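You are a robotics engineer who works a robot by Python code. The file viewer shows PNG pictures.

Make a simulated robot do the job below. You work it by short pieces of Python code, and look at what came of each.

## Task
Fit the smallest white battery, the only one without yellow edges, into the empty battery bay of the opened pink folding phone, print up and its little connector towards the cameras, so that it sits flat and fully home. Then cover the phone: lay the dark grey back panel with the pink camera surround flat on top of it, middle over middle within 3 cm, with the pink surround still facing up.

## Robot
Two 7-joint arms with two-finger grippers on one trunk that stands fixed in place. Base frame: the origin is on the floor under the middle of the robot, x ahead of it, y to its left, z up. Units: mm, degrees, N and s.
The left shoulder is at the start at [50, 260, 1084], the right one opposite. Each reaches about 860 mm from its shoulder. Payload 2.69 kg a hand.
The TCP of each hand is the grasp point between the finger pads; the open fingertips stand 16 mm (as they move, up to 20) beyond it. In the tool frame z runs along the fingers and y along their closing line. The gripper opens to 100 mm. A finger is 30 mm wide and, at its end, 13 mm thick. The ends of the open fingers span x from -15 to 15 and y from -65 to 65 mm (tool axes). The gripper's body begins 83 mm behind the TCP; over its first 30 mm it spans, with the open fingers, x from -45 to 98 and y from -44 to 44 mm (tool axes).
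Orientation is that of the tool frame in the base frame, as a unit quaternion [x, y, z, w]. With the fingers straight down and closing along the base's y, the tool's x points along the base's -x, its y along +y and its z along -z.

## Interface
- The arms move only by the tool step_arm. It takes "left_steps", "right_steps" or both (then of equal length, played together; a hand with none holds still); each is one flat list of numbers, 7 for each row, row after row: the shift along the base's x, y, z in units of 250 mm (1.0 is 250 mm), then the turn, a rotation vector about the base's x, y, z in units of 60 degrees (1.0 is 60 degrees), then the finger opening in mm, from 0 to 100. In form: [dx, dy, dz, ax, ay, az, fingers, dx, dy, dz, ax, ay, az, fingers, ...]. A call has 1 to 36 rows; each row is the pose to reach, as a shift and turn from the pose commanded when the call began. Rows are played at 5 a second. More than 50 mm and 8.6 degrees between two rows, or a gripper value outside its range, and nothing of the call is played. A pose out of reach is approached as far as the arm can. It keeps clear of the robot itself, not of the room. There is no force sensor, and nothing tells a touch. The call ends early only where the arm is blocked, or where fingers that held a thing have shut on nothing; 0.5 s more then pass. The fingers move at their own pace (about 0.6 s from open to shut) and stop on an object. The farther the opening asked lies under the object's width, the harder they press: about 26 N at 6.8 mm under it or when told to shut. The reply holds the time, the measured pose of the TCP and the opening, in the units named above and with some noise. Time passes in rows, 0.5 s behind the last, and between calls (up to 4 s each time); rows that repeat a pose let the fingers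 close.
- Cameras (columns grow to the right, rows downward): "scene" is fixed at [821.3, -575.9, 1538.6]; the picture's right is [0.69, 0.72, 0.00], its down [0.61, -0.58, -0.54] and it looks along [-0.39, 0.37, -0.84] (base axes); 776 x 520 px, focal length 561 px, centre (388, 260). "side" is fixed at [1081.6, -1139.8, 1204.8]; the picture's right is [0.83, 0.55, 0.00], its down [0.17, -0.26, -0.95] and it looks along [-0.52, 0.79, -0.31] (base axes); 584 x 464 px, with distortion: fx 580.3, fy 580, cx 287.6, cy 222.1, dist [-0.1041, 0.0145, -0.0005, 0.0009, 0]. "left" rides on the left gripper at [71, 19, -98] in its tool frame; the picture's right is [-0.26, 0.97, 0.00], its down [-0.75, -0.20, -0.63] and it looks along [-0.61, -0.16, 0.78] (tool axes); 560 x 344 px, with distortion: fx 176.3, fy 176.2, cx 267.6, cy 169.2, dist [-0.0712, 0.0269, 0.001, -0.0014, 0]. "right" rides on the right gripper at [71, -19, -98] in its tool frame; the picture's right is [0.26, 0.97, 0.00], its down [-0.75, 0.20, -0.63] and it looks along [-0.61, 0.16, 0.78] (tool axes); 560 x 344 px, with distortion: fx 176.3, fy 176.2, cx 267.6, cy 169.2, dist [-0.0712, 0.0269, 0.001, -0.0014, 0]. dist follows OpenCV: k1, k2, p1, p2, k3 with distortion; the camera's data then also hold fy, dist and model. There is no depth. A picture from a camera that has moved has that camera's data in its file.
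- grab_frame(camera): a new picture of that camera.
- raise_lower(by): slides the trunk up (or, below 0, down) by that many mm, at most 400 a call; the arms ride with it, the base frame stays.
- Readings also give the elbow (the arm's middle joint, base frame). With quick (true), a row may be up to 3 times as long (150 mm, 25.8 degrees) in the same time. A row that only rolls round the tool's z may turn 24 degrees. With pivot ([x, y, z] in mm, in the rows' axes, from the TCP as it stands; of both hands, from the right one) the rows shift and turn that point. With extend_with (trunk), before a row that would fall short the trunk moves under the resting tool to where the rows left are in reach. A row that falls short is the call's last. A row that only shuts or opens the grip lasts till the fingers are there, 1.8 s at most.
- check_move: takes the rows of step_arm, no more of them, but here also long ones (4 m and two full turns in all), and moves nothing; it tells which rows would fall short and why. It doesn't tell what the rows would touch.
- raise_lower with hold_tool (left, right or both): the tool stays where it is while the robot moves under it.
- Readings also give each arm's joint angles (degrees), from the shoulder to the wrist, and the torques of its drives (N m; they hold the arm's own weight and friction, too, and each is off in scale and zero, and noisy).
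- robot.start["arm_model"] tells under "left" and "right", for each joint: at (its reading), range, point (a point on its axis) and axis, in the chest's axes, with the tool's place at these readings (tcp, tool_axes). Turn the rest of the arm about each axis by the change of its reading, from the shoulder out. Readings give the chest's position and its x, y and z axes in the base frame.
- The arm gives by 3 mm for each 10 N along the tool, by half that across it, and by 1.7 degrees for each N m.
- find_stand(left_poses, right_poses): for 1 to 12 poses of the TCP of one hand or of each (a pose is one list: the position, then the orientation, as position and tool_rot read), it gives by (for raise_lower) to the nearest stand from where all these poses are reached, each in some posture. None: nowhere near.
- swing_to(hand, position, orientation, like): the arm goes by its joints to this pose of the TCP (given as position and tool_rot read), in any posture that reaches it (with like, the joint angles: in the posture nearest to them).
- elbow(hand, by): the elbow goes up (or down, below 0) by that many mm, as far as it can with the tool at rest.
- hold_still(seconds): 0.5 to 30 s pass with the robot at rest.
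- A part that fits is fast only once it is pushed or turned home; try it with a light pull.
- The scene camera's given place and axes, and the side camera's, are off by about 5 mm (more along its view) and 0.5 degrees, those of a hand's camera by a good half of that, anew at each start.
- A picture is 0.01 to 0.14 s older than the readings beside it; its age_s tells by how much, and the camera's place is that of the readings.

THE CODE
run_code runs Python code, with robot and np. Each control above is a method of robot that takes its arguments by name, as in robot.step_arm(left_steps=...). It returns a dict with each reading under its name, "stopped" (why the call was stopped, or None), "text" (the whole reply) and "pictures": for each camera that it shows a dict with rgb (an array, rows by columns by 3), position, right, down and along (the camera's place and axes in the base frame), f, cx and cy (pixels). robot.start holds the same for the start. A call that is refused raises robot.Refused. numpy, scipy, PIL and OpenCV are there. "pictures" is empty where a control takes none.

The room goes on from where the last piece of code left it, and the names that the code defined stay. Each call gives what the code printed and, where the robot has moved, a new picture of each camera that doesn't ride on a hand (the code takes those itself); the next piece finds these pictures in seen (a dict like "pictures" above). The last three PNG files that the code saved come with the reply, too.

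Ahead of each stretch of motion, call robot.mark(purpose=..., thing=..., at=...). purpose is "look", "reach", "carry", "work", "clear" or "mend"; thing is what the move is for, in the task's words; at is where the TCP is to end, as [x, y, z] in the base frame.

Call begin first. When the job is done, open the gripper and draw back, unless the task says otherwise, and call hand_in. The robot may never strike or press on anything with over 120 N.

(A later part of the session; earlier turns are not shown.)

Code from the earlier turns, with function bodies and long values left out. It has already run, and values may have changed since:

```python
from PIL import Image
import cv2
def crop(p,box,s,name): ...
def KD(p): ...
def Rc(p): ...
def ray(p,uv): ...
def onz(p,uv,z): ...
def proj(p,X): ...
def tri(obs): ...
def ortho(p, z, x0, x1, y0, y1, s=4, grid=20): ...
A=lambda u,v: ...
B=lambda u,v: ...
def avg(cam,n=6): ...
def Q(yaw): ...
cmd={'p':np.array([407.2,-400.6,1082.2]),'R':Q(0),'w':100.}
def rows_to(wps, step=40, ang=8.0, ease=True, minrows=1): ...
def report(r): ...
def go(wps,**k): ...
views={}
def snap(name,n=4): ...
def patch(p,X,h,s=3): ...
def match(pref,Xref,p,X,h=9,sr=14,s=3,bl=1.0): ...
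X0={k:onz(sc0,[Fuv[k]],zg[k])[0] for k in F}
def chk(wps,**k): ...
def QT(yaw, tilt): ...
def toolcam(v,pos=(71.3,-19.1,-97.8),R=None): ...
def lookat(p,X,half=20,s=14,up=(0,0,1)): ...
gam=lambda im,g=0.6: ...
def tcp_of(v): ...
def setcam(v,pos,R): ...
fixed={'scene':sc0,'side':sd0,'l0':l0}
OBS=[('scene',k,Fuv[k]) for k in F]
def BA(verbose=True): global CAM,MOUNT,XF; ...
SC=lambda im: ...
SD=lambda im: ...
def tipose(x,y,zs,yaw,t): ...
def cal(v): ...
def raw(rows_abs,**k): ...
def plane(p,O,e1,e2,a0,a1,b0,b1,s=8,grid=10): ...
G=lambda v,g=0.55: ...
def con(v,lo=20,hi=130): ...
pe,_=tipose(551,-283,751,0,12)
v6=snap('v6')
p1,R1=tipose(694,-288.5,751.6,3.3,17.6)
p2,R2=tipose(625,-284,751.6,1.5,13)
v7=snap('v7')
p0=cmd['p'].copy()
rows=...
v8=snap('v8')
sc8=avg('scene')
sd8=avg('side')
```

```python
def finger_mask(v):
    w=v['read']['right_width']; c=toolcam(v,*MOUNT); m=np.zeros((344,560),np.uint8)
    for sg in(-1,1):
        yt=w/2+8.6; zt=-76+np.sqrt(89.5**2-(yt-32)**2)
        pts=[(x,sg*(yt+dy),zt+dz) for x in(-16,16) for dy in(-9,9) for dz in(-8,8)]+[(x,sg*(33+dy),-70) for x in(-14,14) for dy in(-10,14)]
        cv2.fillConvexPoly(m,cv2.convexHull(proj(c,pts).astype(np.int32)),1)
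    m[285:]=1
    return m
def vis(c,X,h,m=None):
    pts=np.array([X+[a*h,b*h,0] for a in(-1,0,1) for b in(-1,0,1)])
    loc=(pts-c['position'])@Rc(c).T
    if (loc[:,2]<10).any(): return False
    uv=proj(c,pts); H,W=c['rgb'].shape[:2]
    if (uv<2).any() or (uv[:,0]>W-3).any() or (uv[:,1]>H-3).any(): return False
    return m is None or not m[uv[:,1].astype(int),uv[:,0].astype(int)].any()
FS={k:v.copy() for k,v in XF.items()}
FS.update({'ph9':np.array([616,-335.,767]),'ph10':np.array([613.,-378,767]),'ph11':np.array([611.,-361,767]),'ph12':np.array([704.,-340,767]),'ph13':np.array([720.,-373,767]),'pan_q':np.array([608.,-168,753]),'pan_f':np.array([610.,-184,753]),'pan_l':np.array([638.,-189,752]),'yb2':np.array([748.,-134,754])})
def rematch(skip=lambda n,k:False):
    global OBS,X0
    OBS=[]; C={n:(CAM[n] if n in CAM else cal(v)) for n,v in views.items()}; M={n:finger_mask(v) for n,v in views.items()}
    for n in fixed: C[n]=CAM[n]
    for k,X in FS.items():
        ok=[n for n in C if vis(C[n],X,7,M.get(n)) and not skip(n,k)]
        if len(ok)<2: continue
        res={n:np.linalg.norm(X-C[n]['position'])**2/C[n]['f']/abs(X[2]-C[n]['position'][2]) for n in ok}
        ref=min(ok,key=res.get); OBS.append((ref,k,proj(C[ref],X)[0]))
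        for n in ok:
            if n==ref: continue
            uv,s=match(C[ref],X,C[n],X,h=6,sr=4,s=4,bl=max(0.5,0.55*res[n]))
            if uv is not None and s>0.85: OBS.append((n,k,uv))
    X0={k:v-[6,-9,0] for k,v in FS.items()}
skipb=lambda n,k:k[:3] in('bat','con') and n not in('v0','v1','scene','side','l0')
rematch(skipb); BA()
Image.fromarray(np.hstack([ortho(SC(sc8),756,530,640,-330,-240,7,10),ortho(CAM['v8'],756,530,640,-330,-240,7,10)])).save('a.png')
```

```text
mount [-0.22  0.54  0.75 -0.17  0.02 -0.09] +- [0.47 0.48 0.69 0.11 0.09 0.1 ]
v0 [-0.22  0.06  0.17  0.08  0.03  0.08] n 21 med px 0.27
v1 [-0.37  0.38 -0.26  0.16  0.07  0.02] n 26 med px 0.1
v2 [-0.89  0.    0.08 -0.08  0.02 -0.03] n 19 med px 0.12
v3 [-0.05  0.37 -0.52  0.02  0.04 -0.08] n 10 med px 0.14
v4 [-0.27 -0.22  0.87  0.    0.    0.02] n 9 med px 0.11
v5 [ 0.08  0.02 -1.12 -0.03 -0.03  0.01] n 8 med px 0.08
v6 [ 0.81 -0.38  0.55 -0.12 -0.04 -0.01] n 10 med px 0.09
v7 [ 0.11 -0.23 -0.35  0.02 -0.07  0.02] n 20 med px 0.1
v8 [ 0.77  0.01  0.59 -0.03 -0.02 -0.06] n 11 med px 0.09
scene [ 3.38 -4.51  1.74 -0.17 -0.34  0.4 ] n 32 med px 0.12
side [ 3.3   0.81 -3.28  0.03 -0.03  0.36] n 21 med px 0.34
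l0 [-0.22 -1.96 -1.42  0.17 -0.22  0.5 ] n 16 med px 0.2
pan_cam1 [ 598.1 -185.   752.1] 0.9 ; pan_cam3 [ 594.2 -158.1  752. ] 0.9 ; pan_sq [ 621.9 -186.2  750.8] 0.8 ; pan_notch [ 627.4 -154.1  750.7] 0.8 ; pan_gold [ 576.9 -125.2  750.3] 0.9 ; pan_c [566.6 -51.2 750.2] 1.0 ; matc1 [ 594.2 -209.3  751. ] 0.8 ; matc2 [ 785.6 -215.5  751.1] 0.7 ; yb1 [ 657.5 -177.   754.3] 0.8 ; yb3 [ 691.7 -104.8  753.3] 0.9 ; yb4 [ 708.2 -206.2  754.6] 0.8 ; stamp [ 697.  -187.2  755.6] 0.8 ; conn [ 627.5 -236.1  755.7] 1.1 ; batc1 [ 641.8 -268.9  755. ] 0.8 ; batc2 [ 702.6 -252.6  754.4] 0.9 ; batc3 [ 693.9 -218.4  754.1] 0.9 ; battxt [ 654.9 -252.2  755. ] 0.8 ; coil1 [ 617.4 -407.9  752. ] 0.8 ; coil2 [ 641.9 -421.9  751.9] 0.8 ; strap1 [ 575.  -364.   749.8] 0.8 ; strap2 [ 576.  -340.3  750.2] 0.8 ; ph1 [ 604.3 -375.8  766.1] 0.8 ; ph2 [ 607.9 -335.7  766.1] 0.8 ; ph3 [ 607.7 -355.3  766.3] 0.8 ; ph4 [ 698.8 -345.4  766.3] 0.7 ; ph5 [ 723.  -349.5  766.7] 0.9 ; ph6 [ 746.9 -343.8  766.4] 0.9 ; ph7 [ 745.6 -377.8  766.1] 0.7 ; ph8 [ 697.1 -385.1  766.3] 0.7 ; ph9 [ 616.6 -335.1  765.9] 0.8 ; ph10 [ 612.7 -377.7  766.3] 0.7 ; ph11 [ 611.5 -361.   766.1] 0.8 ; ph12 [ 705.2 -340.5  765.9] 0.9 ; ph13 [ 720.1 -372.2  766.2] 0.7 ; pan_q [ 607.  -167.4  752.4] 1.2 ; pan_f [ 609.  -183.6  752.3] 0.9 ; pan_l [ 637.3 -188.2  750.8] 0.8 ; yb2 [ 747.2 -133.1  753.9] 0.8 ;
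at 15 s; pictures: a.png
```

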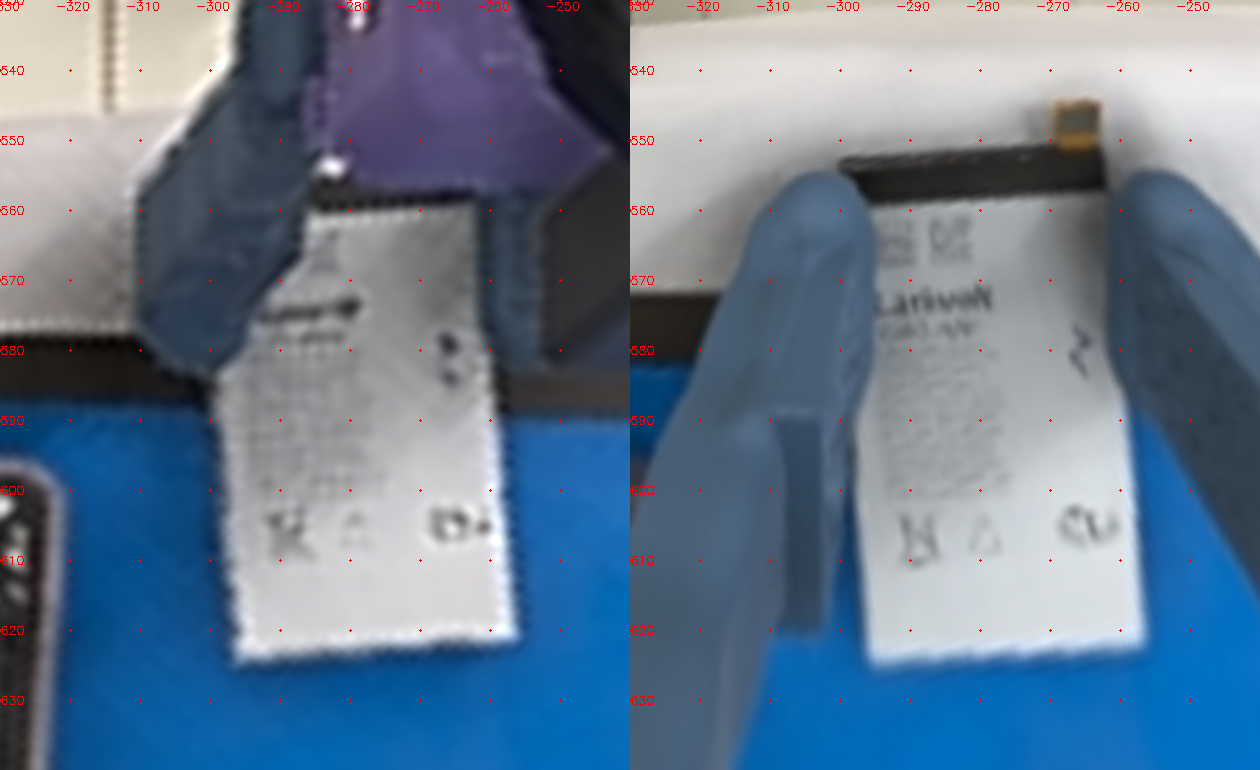

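```python
robot.mark(purpose='reach',thing='smallest white battery',at=[570,-279.6,769.2])
R=Q(3.2)
r=raw([(np.array([568,-280,773.]),Q(0.8),40),(np.array([569,-279.8,772.5]),Q(2),40),(np.array([570,-279.7,771]),R,40),(np.array([570,-279.7,769.2]),R,40)])
v9=snap('v9')
r=raw([(cmd['p'],R,32.8)])
v10=snap('v10')
Image.fromarray(np.hstack([ortho(cal(v),755,530,640,-330,-230,7,10) for v in (v9,v10)])).save('a.png')
crop(v10,(190,95,350,215),8,'b.png')
```

```text
t 16.5 stopped None cmd [ 570.  -279.7  769.2] meas [570.0, -278.4, 769.9] d [0.  1.3 0.7] drot [-0.11 -0.   -0.11] w 40.6
  q [84.5, 39.7, -100.3, 77.5, -91.2, 75.8, -144.9] tau [13.82, 2.17, 8.35, -0.13, -0.08, -0.2, -0.16] chest [-1.0, 0.5, 1083.5]
v9 cam in tool [ 70.6 -18.3 -98.2]
t 17.2 stopped None cmd [ 570.  -279.7  769.2] meas [569.7, -279.3, 772.4] d [-0.3  0.4  3.2] drot [-0.11 -0.12 -0.11] w 32.5
  q [84.8, 39.7, -100.2, 77.7, -91.2, 76.0, -144.8] tau [12.53, 2.13, 6.82, 0.31, 0.05, -0.25, -0.04] chest [-1.3, 0.5, 1083.6]
v10 cam in tool [  70.   -18.  -101.1]
at 17 s; pictures: scene, side, a.png, b.png
```

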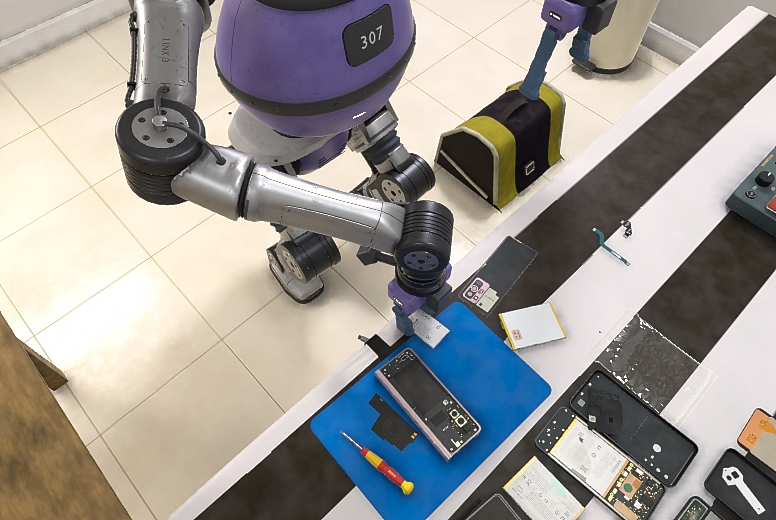

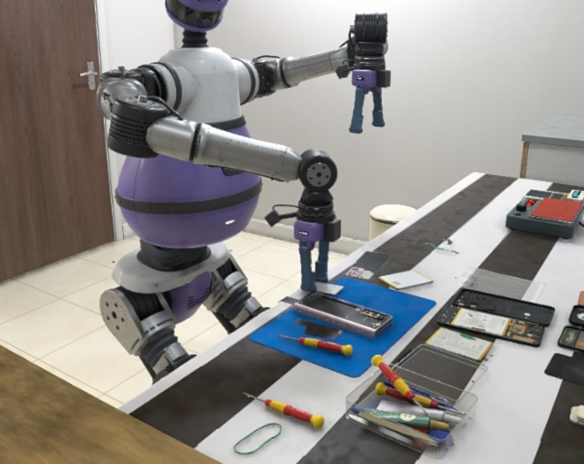

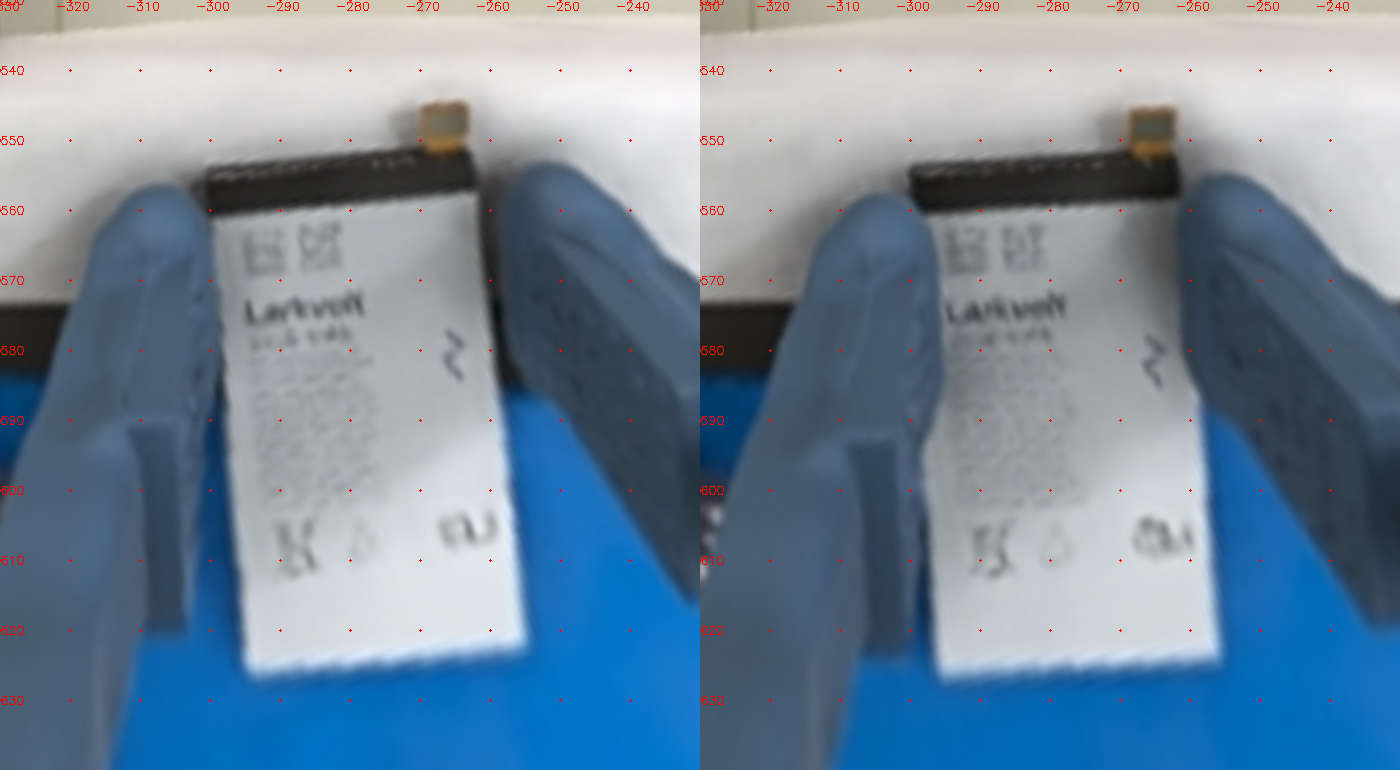

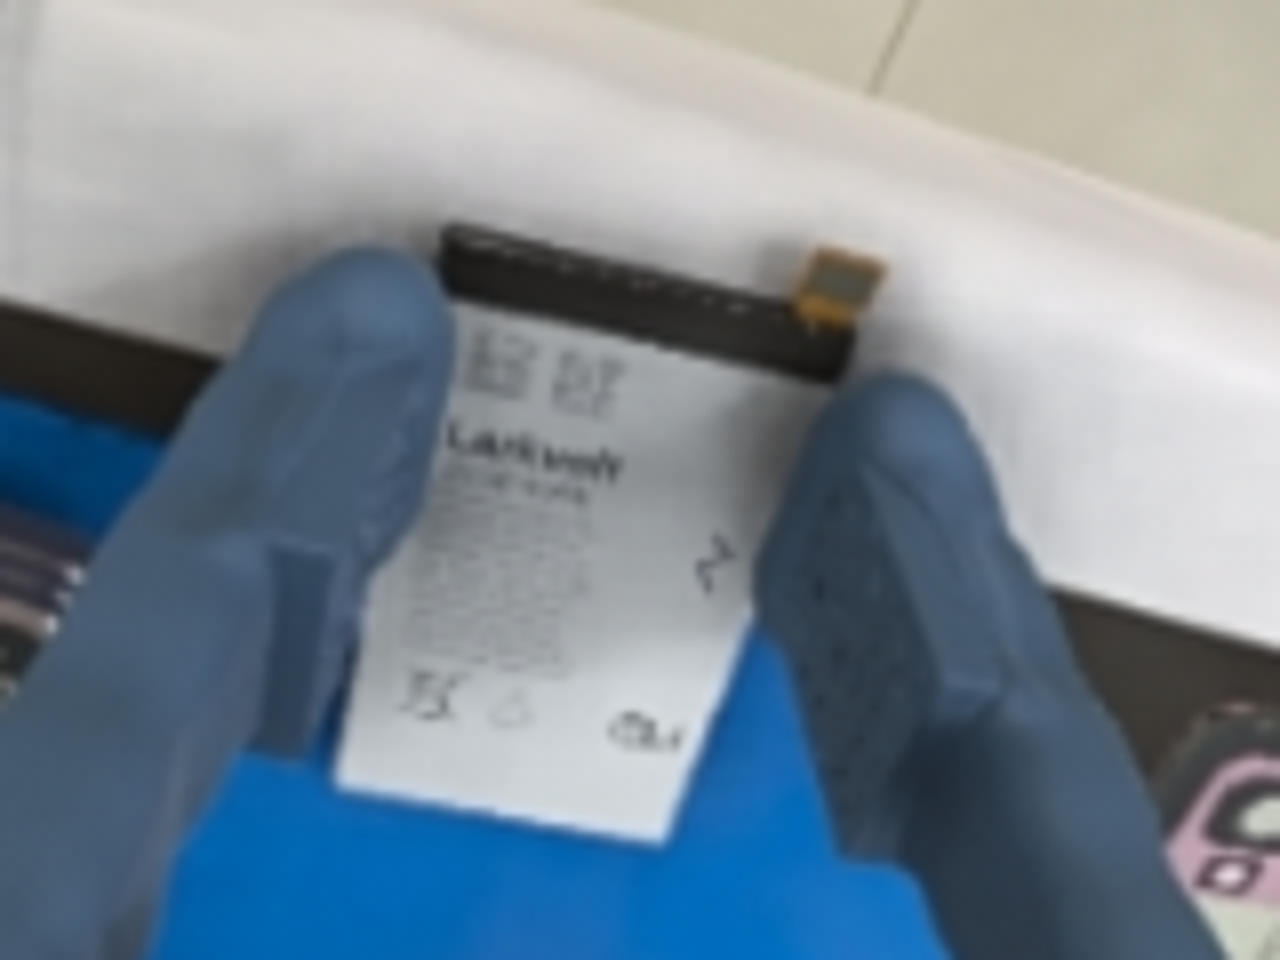

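```python
robot.mark(purpose='mend',thing='smallest white battery',at=[603.5,-277.5,771.6])
A_=np.array
rows=[(A_([571,-279.6,778]),Q(3),32.8),(A_([584,-279,783]),Q(3),28),(A_([608,-277.7,785]),Q(3),21),(A_([631,-276.3,784]),Q(3),14),(A_([641,-275.7,780]),Q(3),14),(A_([643,-275.6,774]),Q(3),14)]
for x in (641,635,627,619,612,607,603.5):
    f=(641-x)/37.5
    rows.append((A_([x,-275.7-1.7*f,771.6]),Q(3-1.0*f),14))
r=raw(rows)
v11=snap('v11'); sc11=avg('scene'); sd11=avg('side')
crop(v11,(100,0,420,240),4,'a.png')
Image.fromarray(np.hstack([ortho(c,754,495,630,-330,-230,7,10) for c in (SC(sc11),cal(v11))])).save('b.png')
crop(sd11,(260,240,360,320),10,'c.png')
```

```text
t 20.1 stopped None cmd [ 603.5 -277.4  771.6] meas [603.5, -275.7, 772.8] d [0.  1.7 1.2] drot [ 0.11  0.12 -0.28] w 14.3
  q [84.6, 34.2, -100.1, 66.8, -88.8, 76.2, -148.9] tau [15.05, 2.58, 7.69, -0.08, 0.15, 0.09, -0.09] chest [0.7, -0.0, 1084.1]
v11 cam in tool [ 69.  -19.3 -98.5]
at 20 s; pictures: scene, side, a.png, b.png, c.png
```

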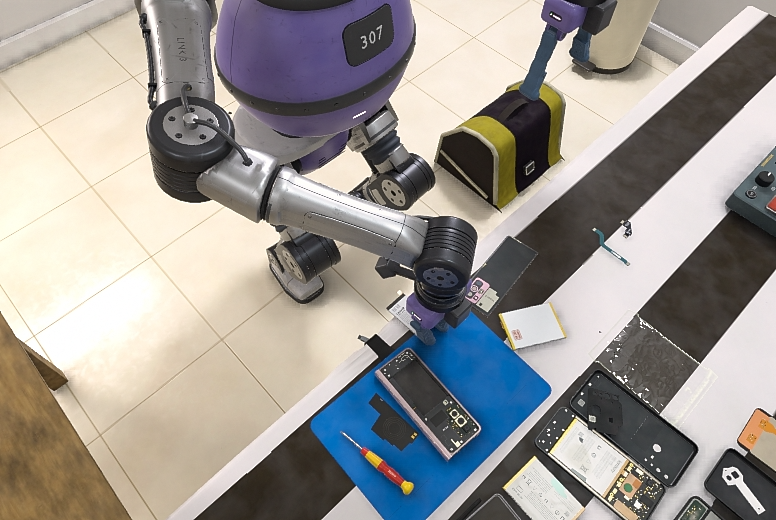

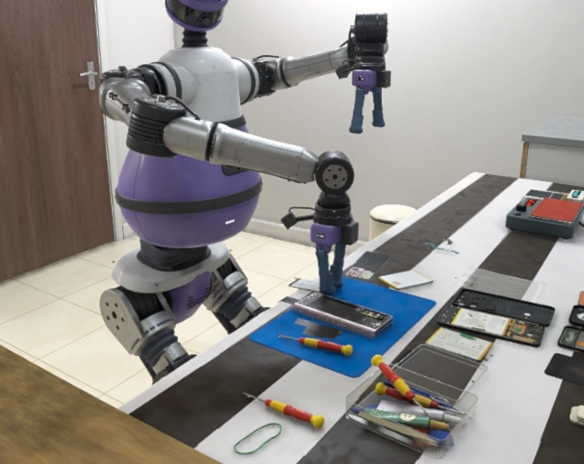

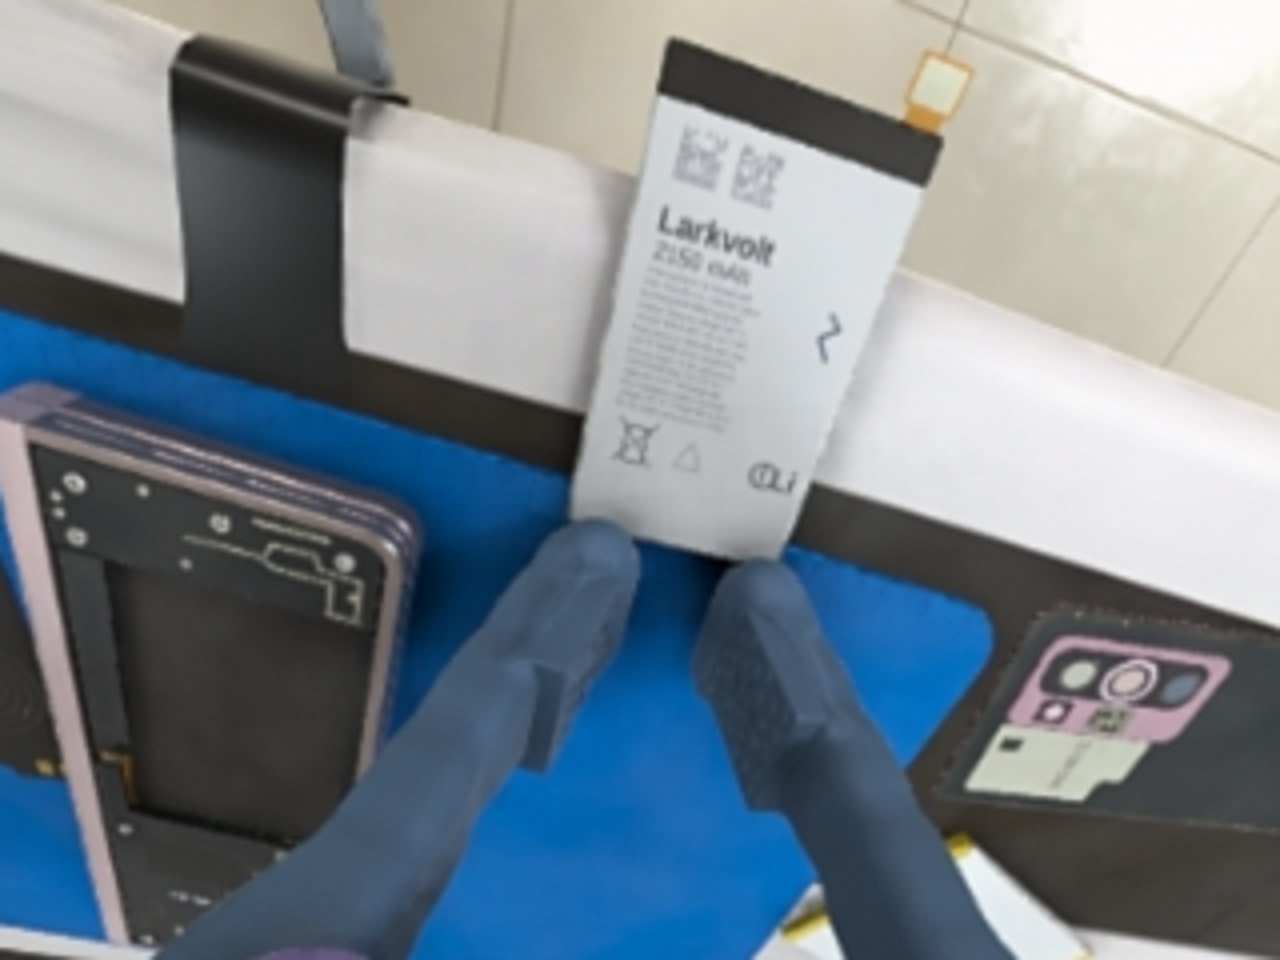

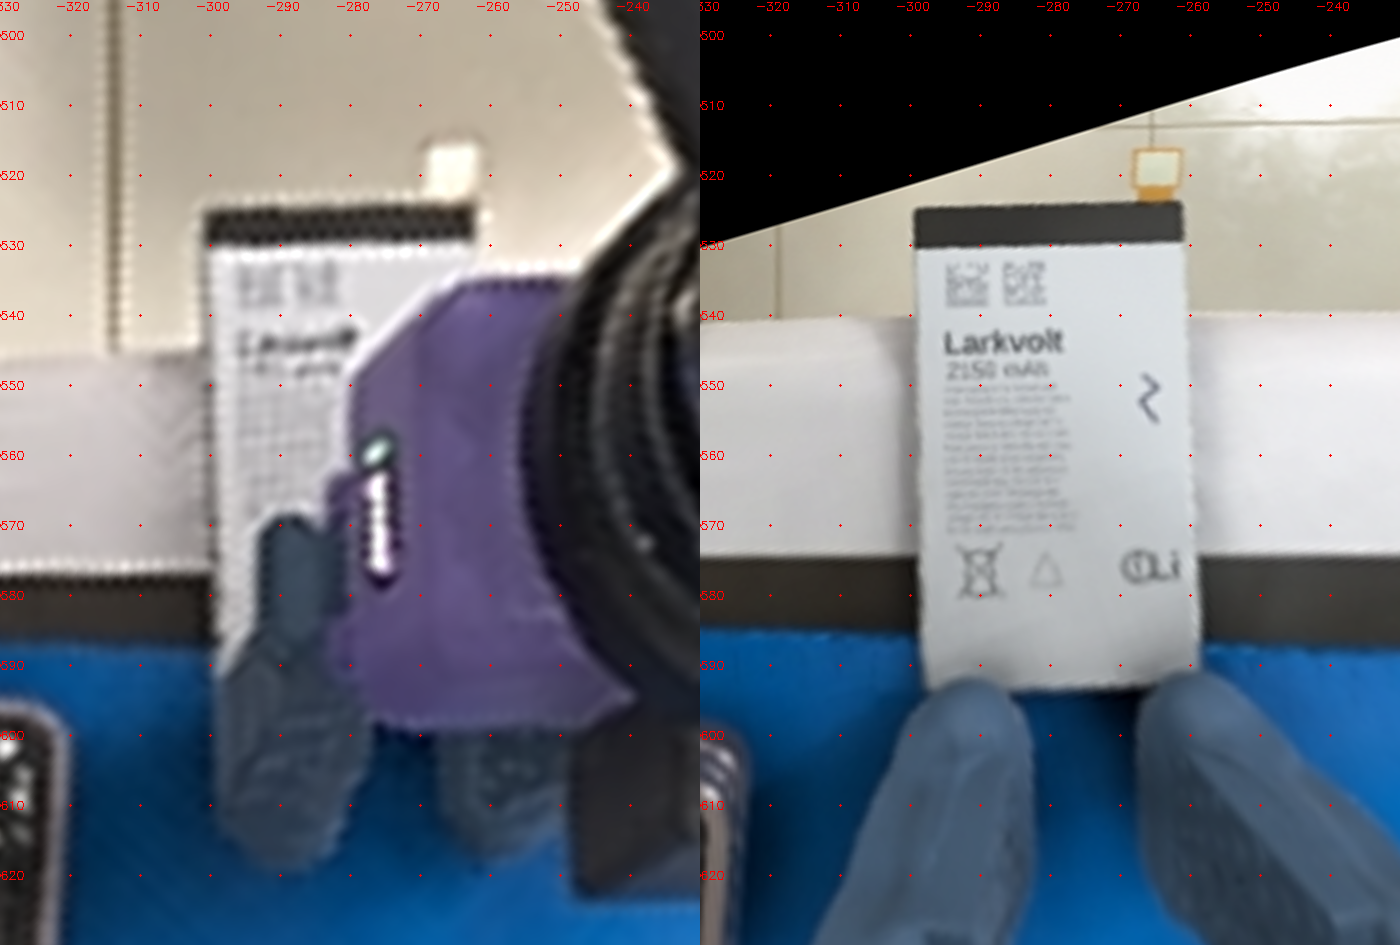

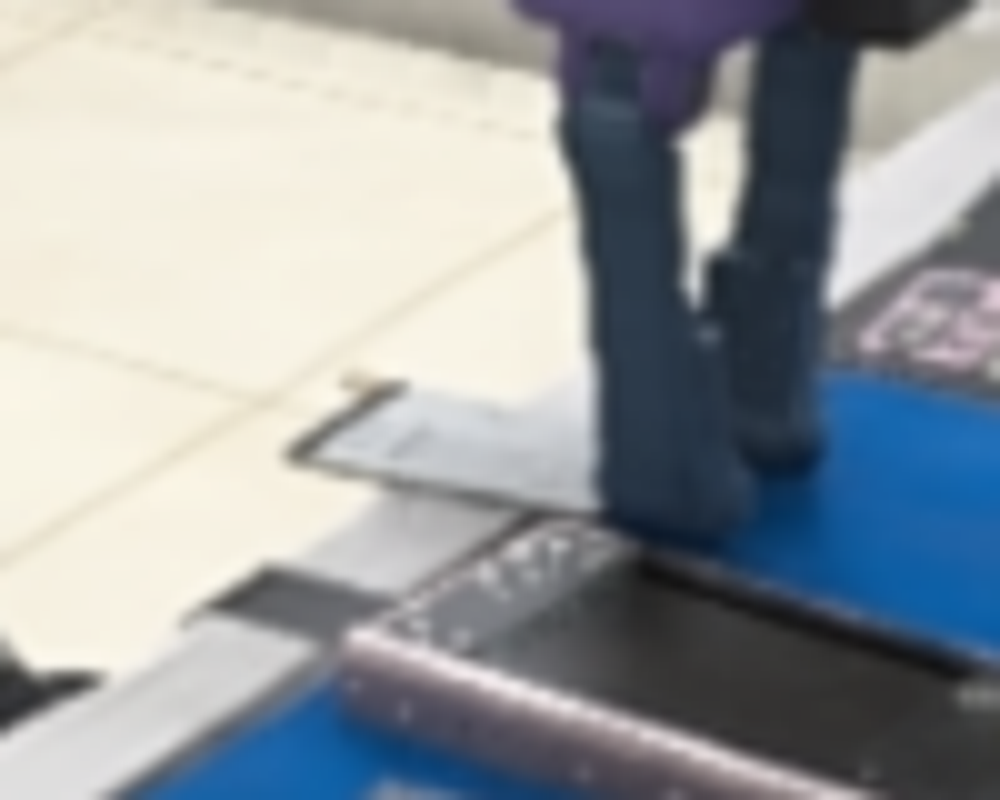

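```python
robot.mark(purpose='reach',thing='smallest white battery',at=[525,-281,760.5])
rows=[(A_([601,-277.8,771]),Q(2),14),(A_([599.5,-278,771]),Q(2),14),(A_([600,-278,775]),Q(2),14),(A_([597,-278.3,781]),Q(1.8),14),(A_([580,-279,785]),Q(1.6),26),(A_([555,-280.4,785]),Q(1.4),40),(A_([533,-281.4,782]),Q(1.2),50),(A_([525,-281.7,778]),Q(1.2),50)]
r=raw(rows)
v12=snap('v12'); sc12=avg('scene'); sd12=avg('side')
crop(v12,(160,80,380,260),6,'a.png')
Image.fromarray(np.hstack([ortho(c,753.5,495,630,-330,-230,7,10) for c in (SC(sc12),cal(v12))])).save('b.png')
```

```text
t 22.2 stopped None cmd [ 525.  -281.7  778. ] meas [523.6, -281.8, 777.1] d [-1.4 -0.1 -0.9] drot [ 0.    0.   -0.17] w 50.2
  q [85.7, 46.6, -101.3, 90.8, -93.3, 75.5, -136.1] tau [13.12, 2.56, 9.19, 0.56, -0.06, -0.12, -0.05] chest [0.7, -0.0, 1084.1]
v12 cam in tool [ 72.6 -20.  -94.9]
at 22 s; pictures: scene, side, a.png, b.png
```

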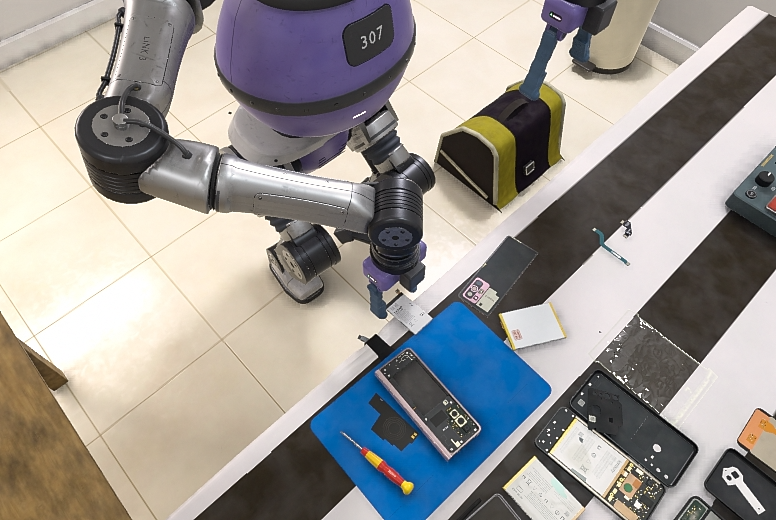

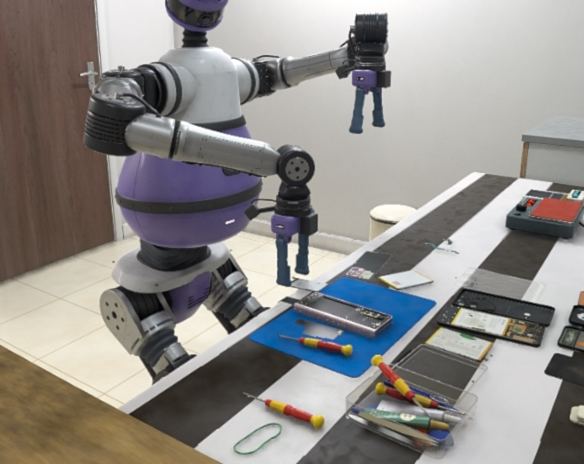

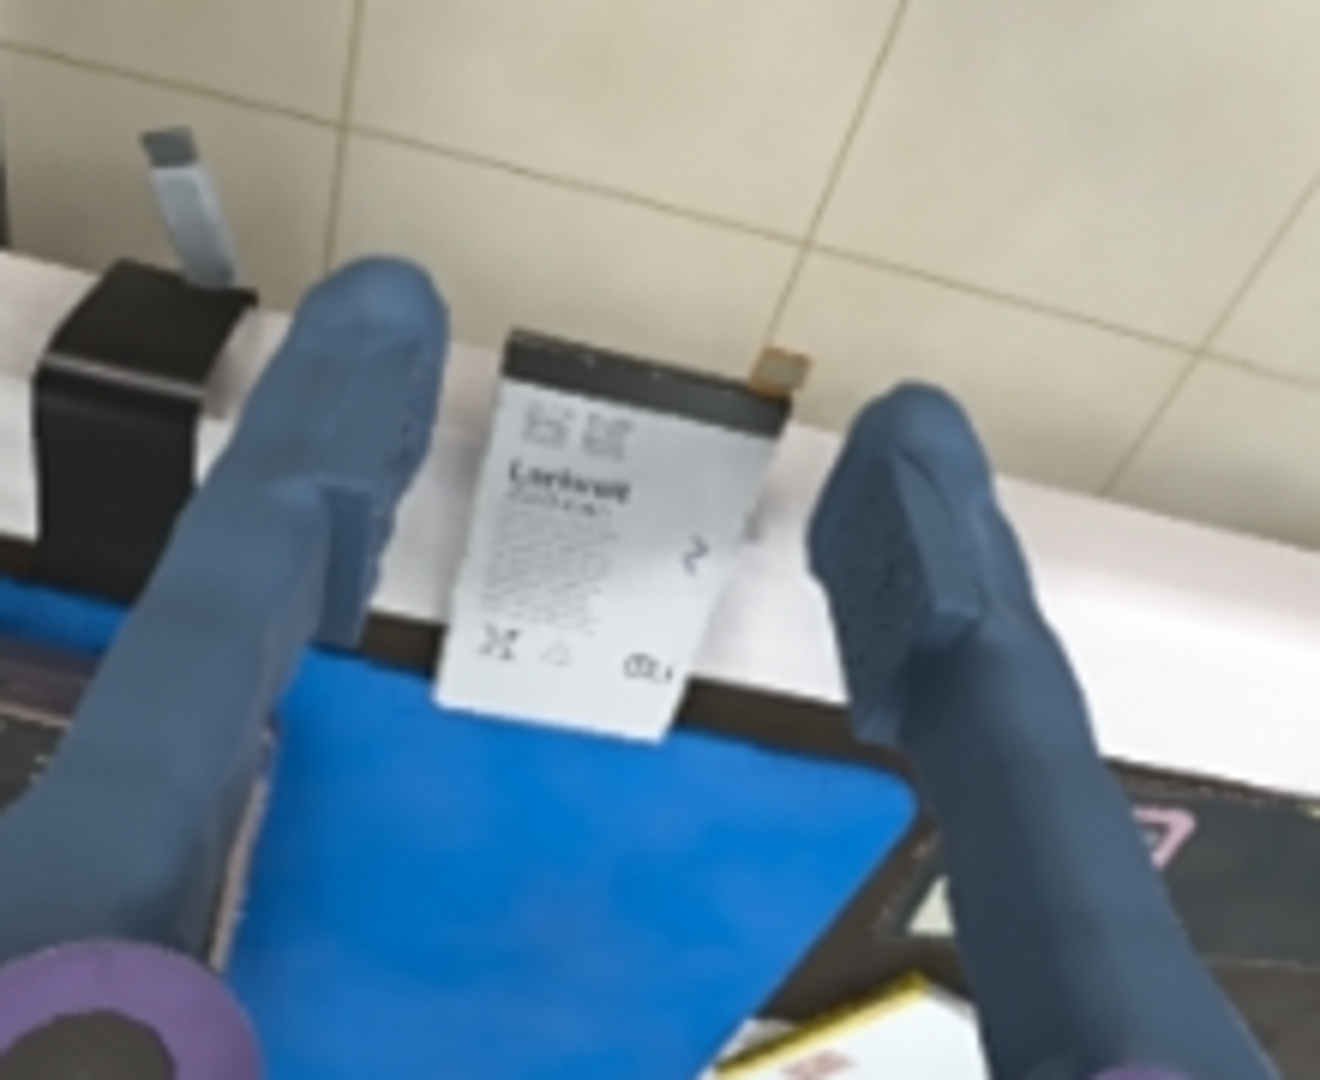

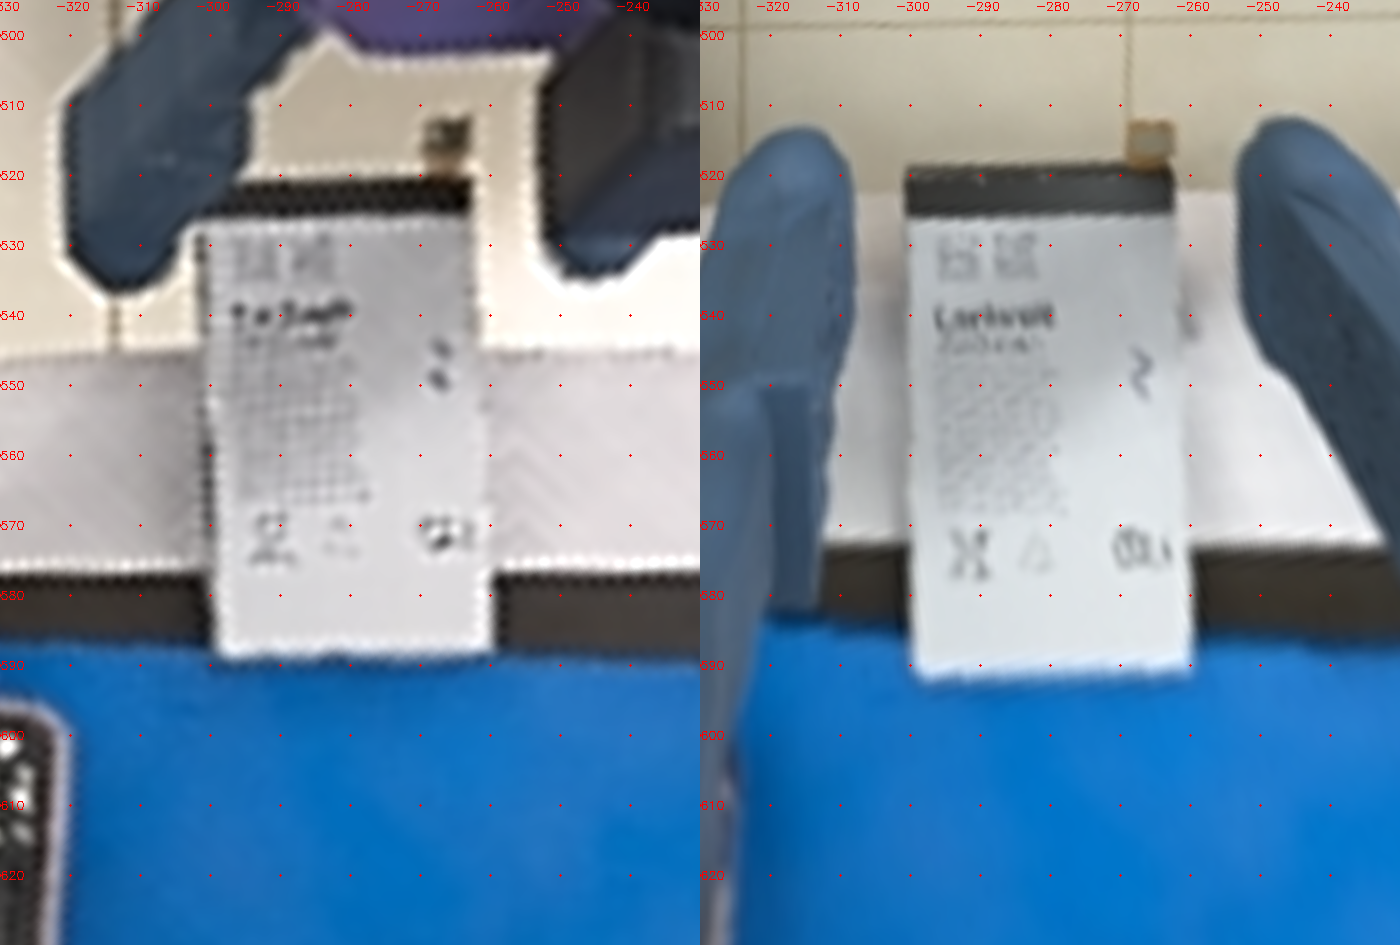

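```python
R=QT(1.2,2.5)
r=go([((525.3,-281.4,760.5),R,45)],step=7)
if abs(r['right_position'][2]-760.5)<1.6:
    r=raw([(cmd['p'],R,39),(cmd['p'],R,30)])
v13=snap('v13')
crop(v13,(190,95,350,215),8,'a.png')
Image.fromarray(ortho(cal(v13),753.5,495,630,-330,-230,7,10)).save('b.png')
```

```text
t 23.2 stopped None cmd [ 525.3 -281.4  760.5] meas [525.6, -281.6, 759.7] d [ 0.3 -0.2 -0.8] drot [-0.03  0.32 -0.17] w 46.0
  q [84.0, 46.7, -101.9, 91.3, -96.2, 72.3, -134.8] tau [12.91, 2.37, 8.82, 0.16, -0.11, -0.15, -0.1] chest [0.8, -0.0, 1084.1]
t 24.4 stopped None cmd [ 525.3 -281.4  760.5] meas [524.6, -280.7, 759.2] d [-0.7  0.7 -1.3] drot [-0.02  0.44 -0.28] w 38.9
  q [84.1, 46.8, -101.9, 91.3, -96.2, 72.4, -134.8] tau [12.7, 2.35, 9.03, 0.23, 0.03, -0.05, -0.12] chest [0.7, -0.0, 1084.1]
v13 cam in tool [ 71.2 -18.7 -96.9]
at 24 s; pictures: scene, side, a.png, b.png
```

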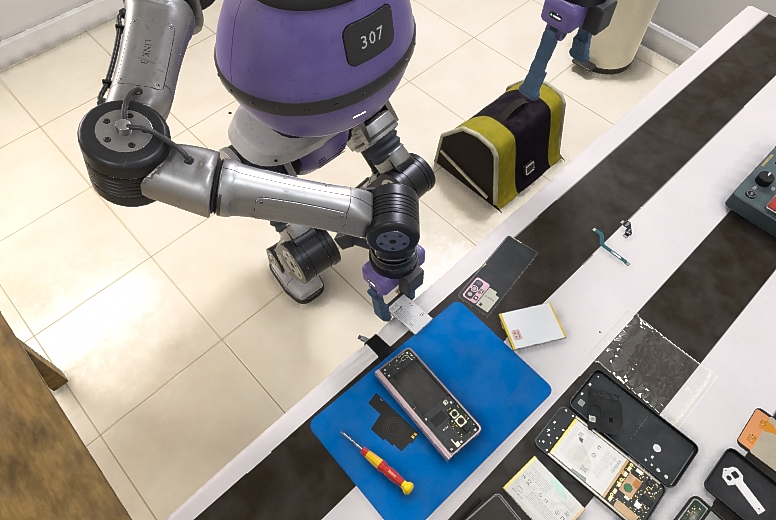

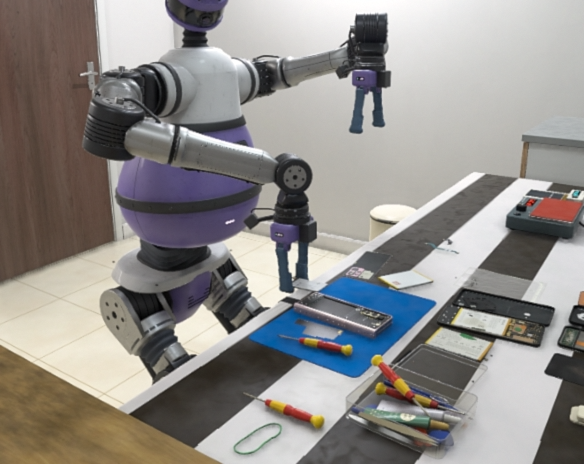

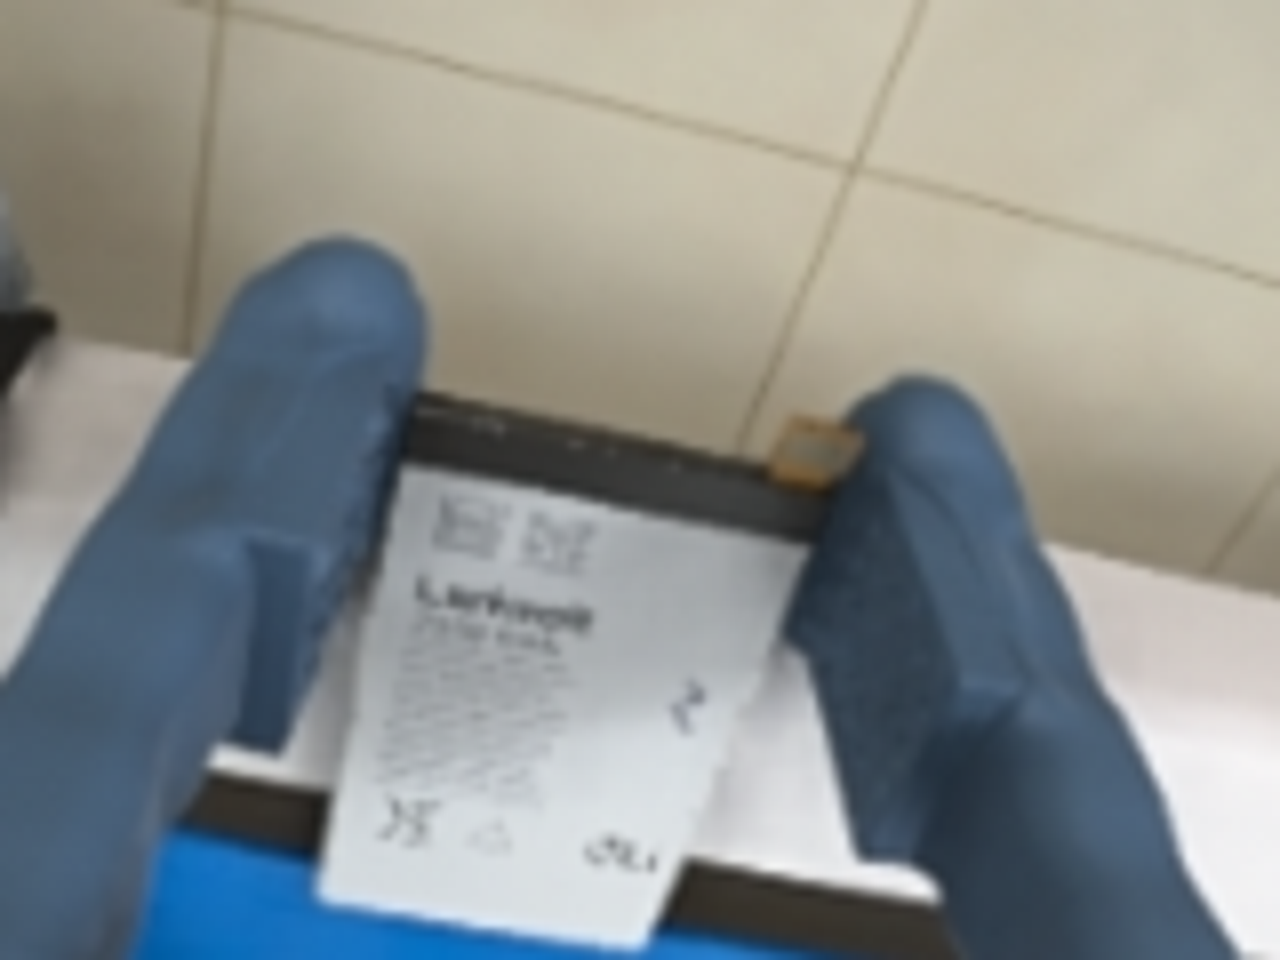

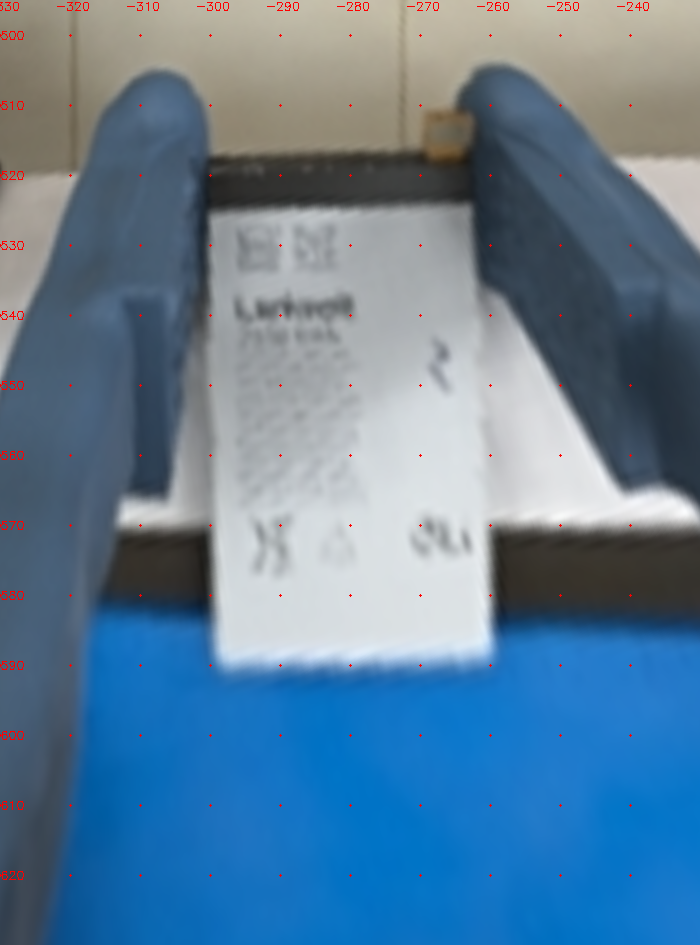

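```python
th=np.radians(-4.4); eu=A_([np.cos(th),np.sin(th),0]); ev=A_([-np.sin(th),np.cos(th),0]); BC=A_([654.5,-357.5,766.2])
def ph(c,dz=0,s=8,b0=-62,b1=62): return plane(c,BC+[0,0,dz],ev,eu,-42,36,b0,b1,s,5)
Image.fromarray(np.hstack([ph(con(CAM[n],10,130)) for n in('scene','v1')])).save('a.png')
Image.fromarray(np.hstack([ph(con(CAM[n],10,130)) for n in('v2','v7')])).save('b.png')
Image.fromarray(np.hstack([ph(con(CAM[n],10,130)) for n in('v3','v6')])).save('c.png')
```

```text
at 24 s; pictures: a.png, b.png, c.png
```

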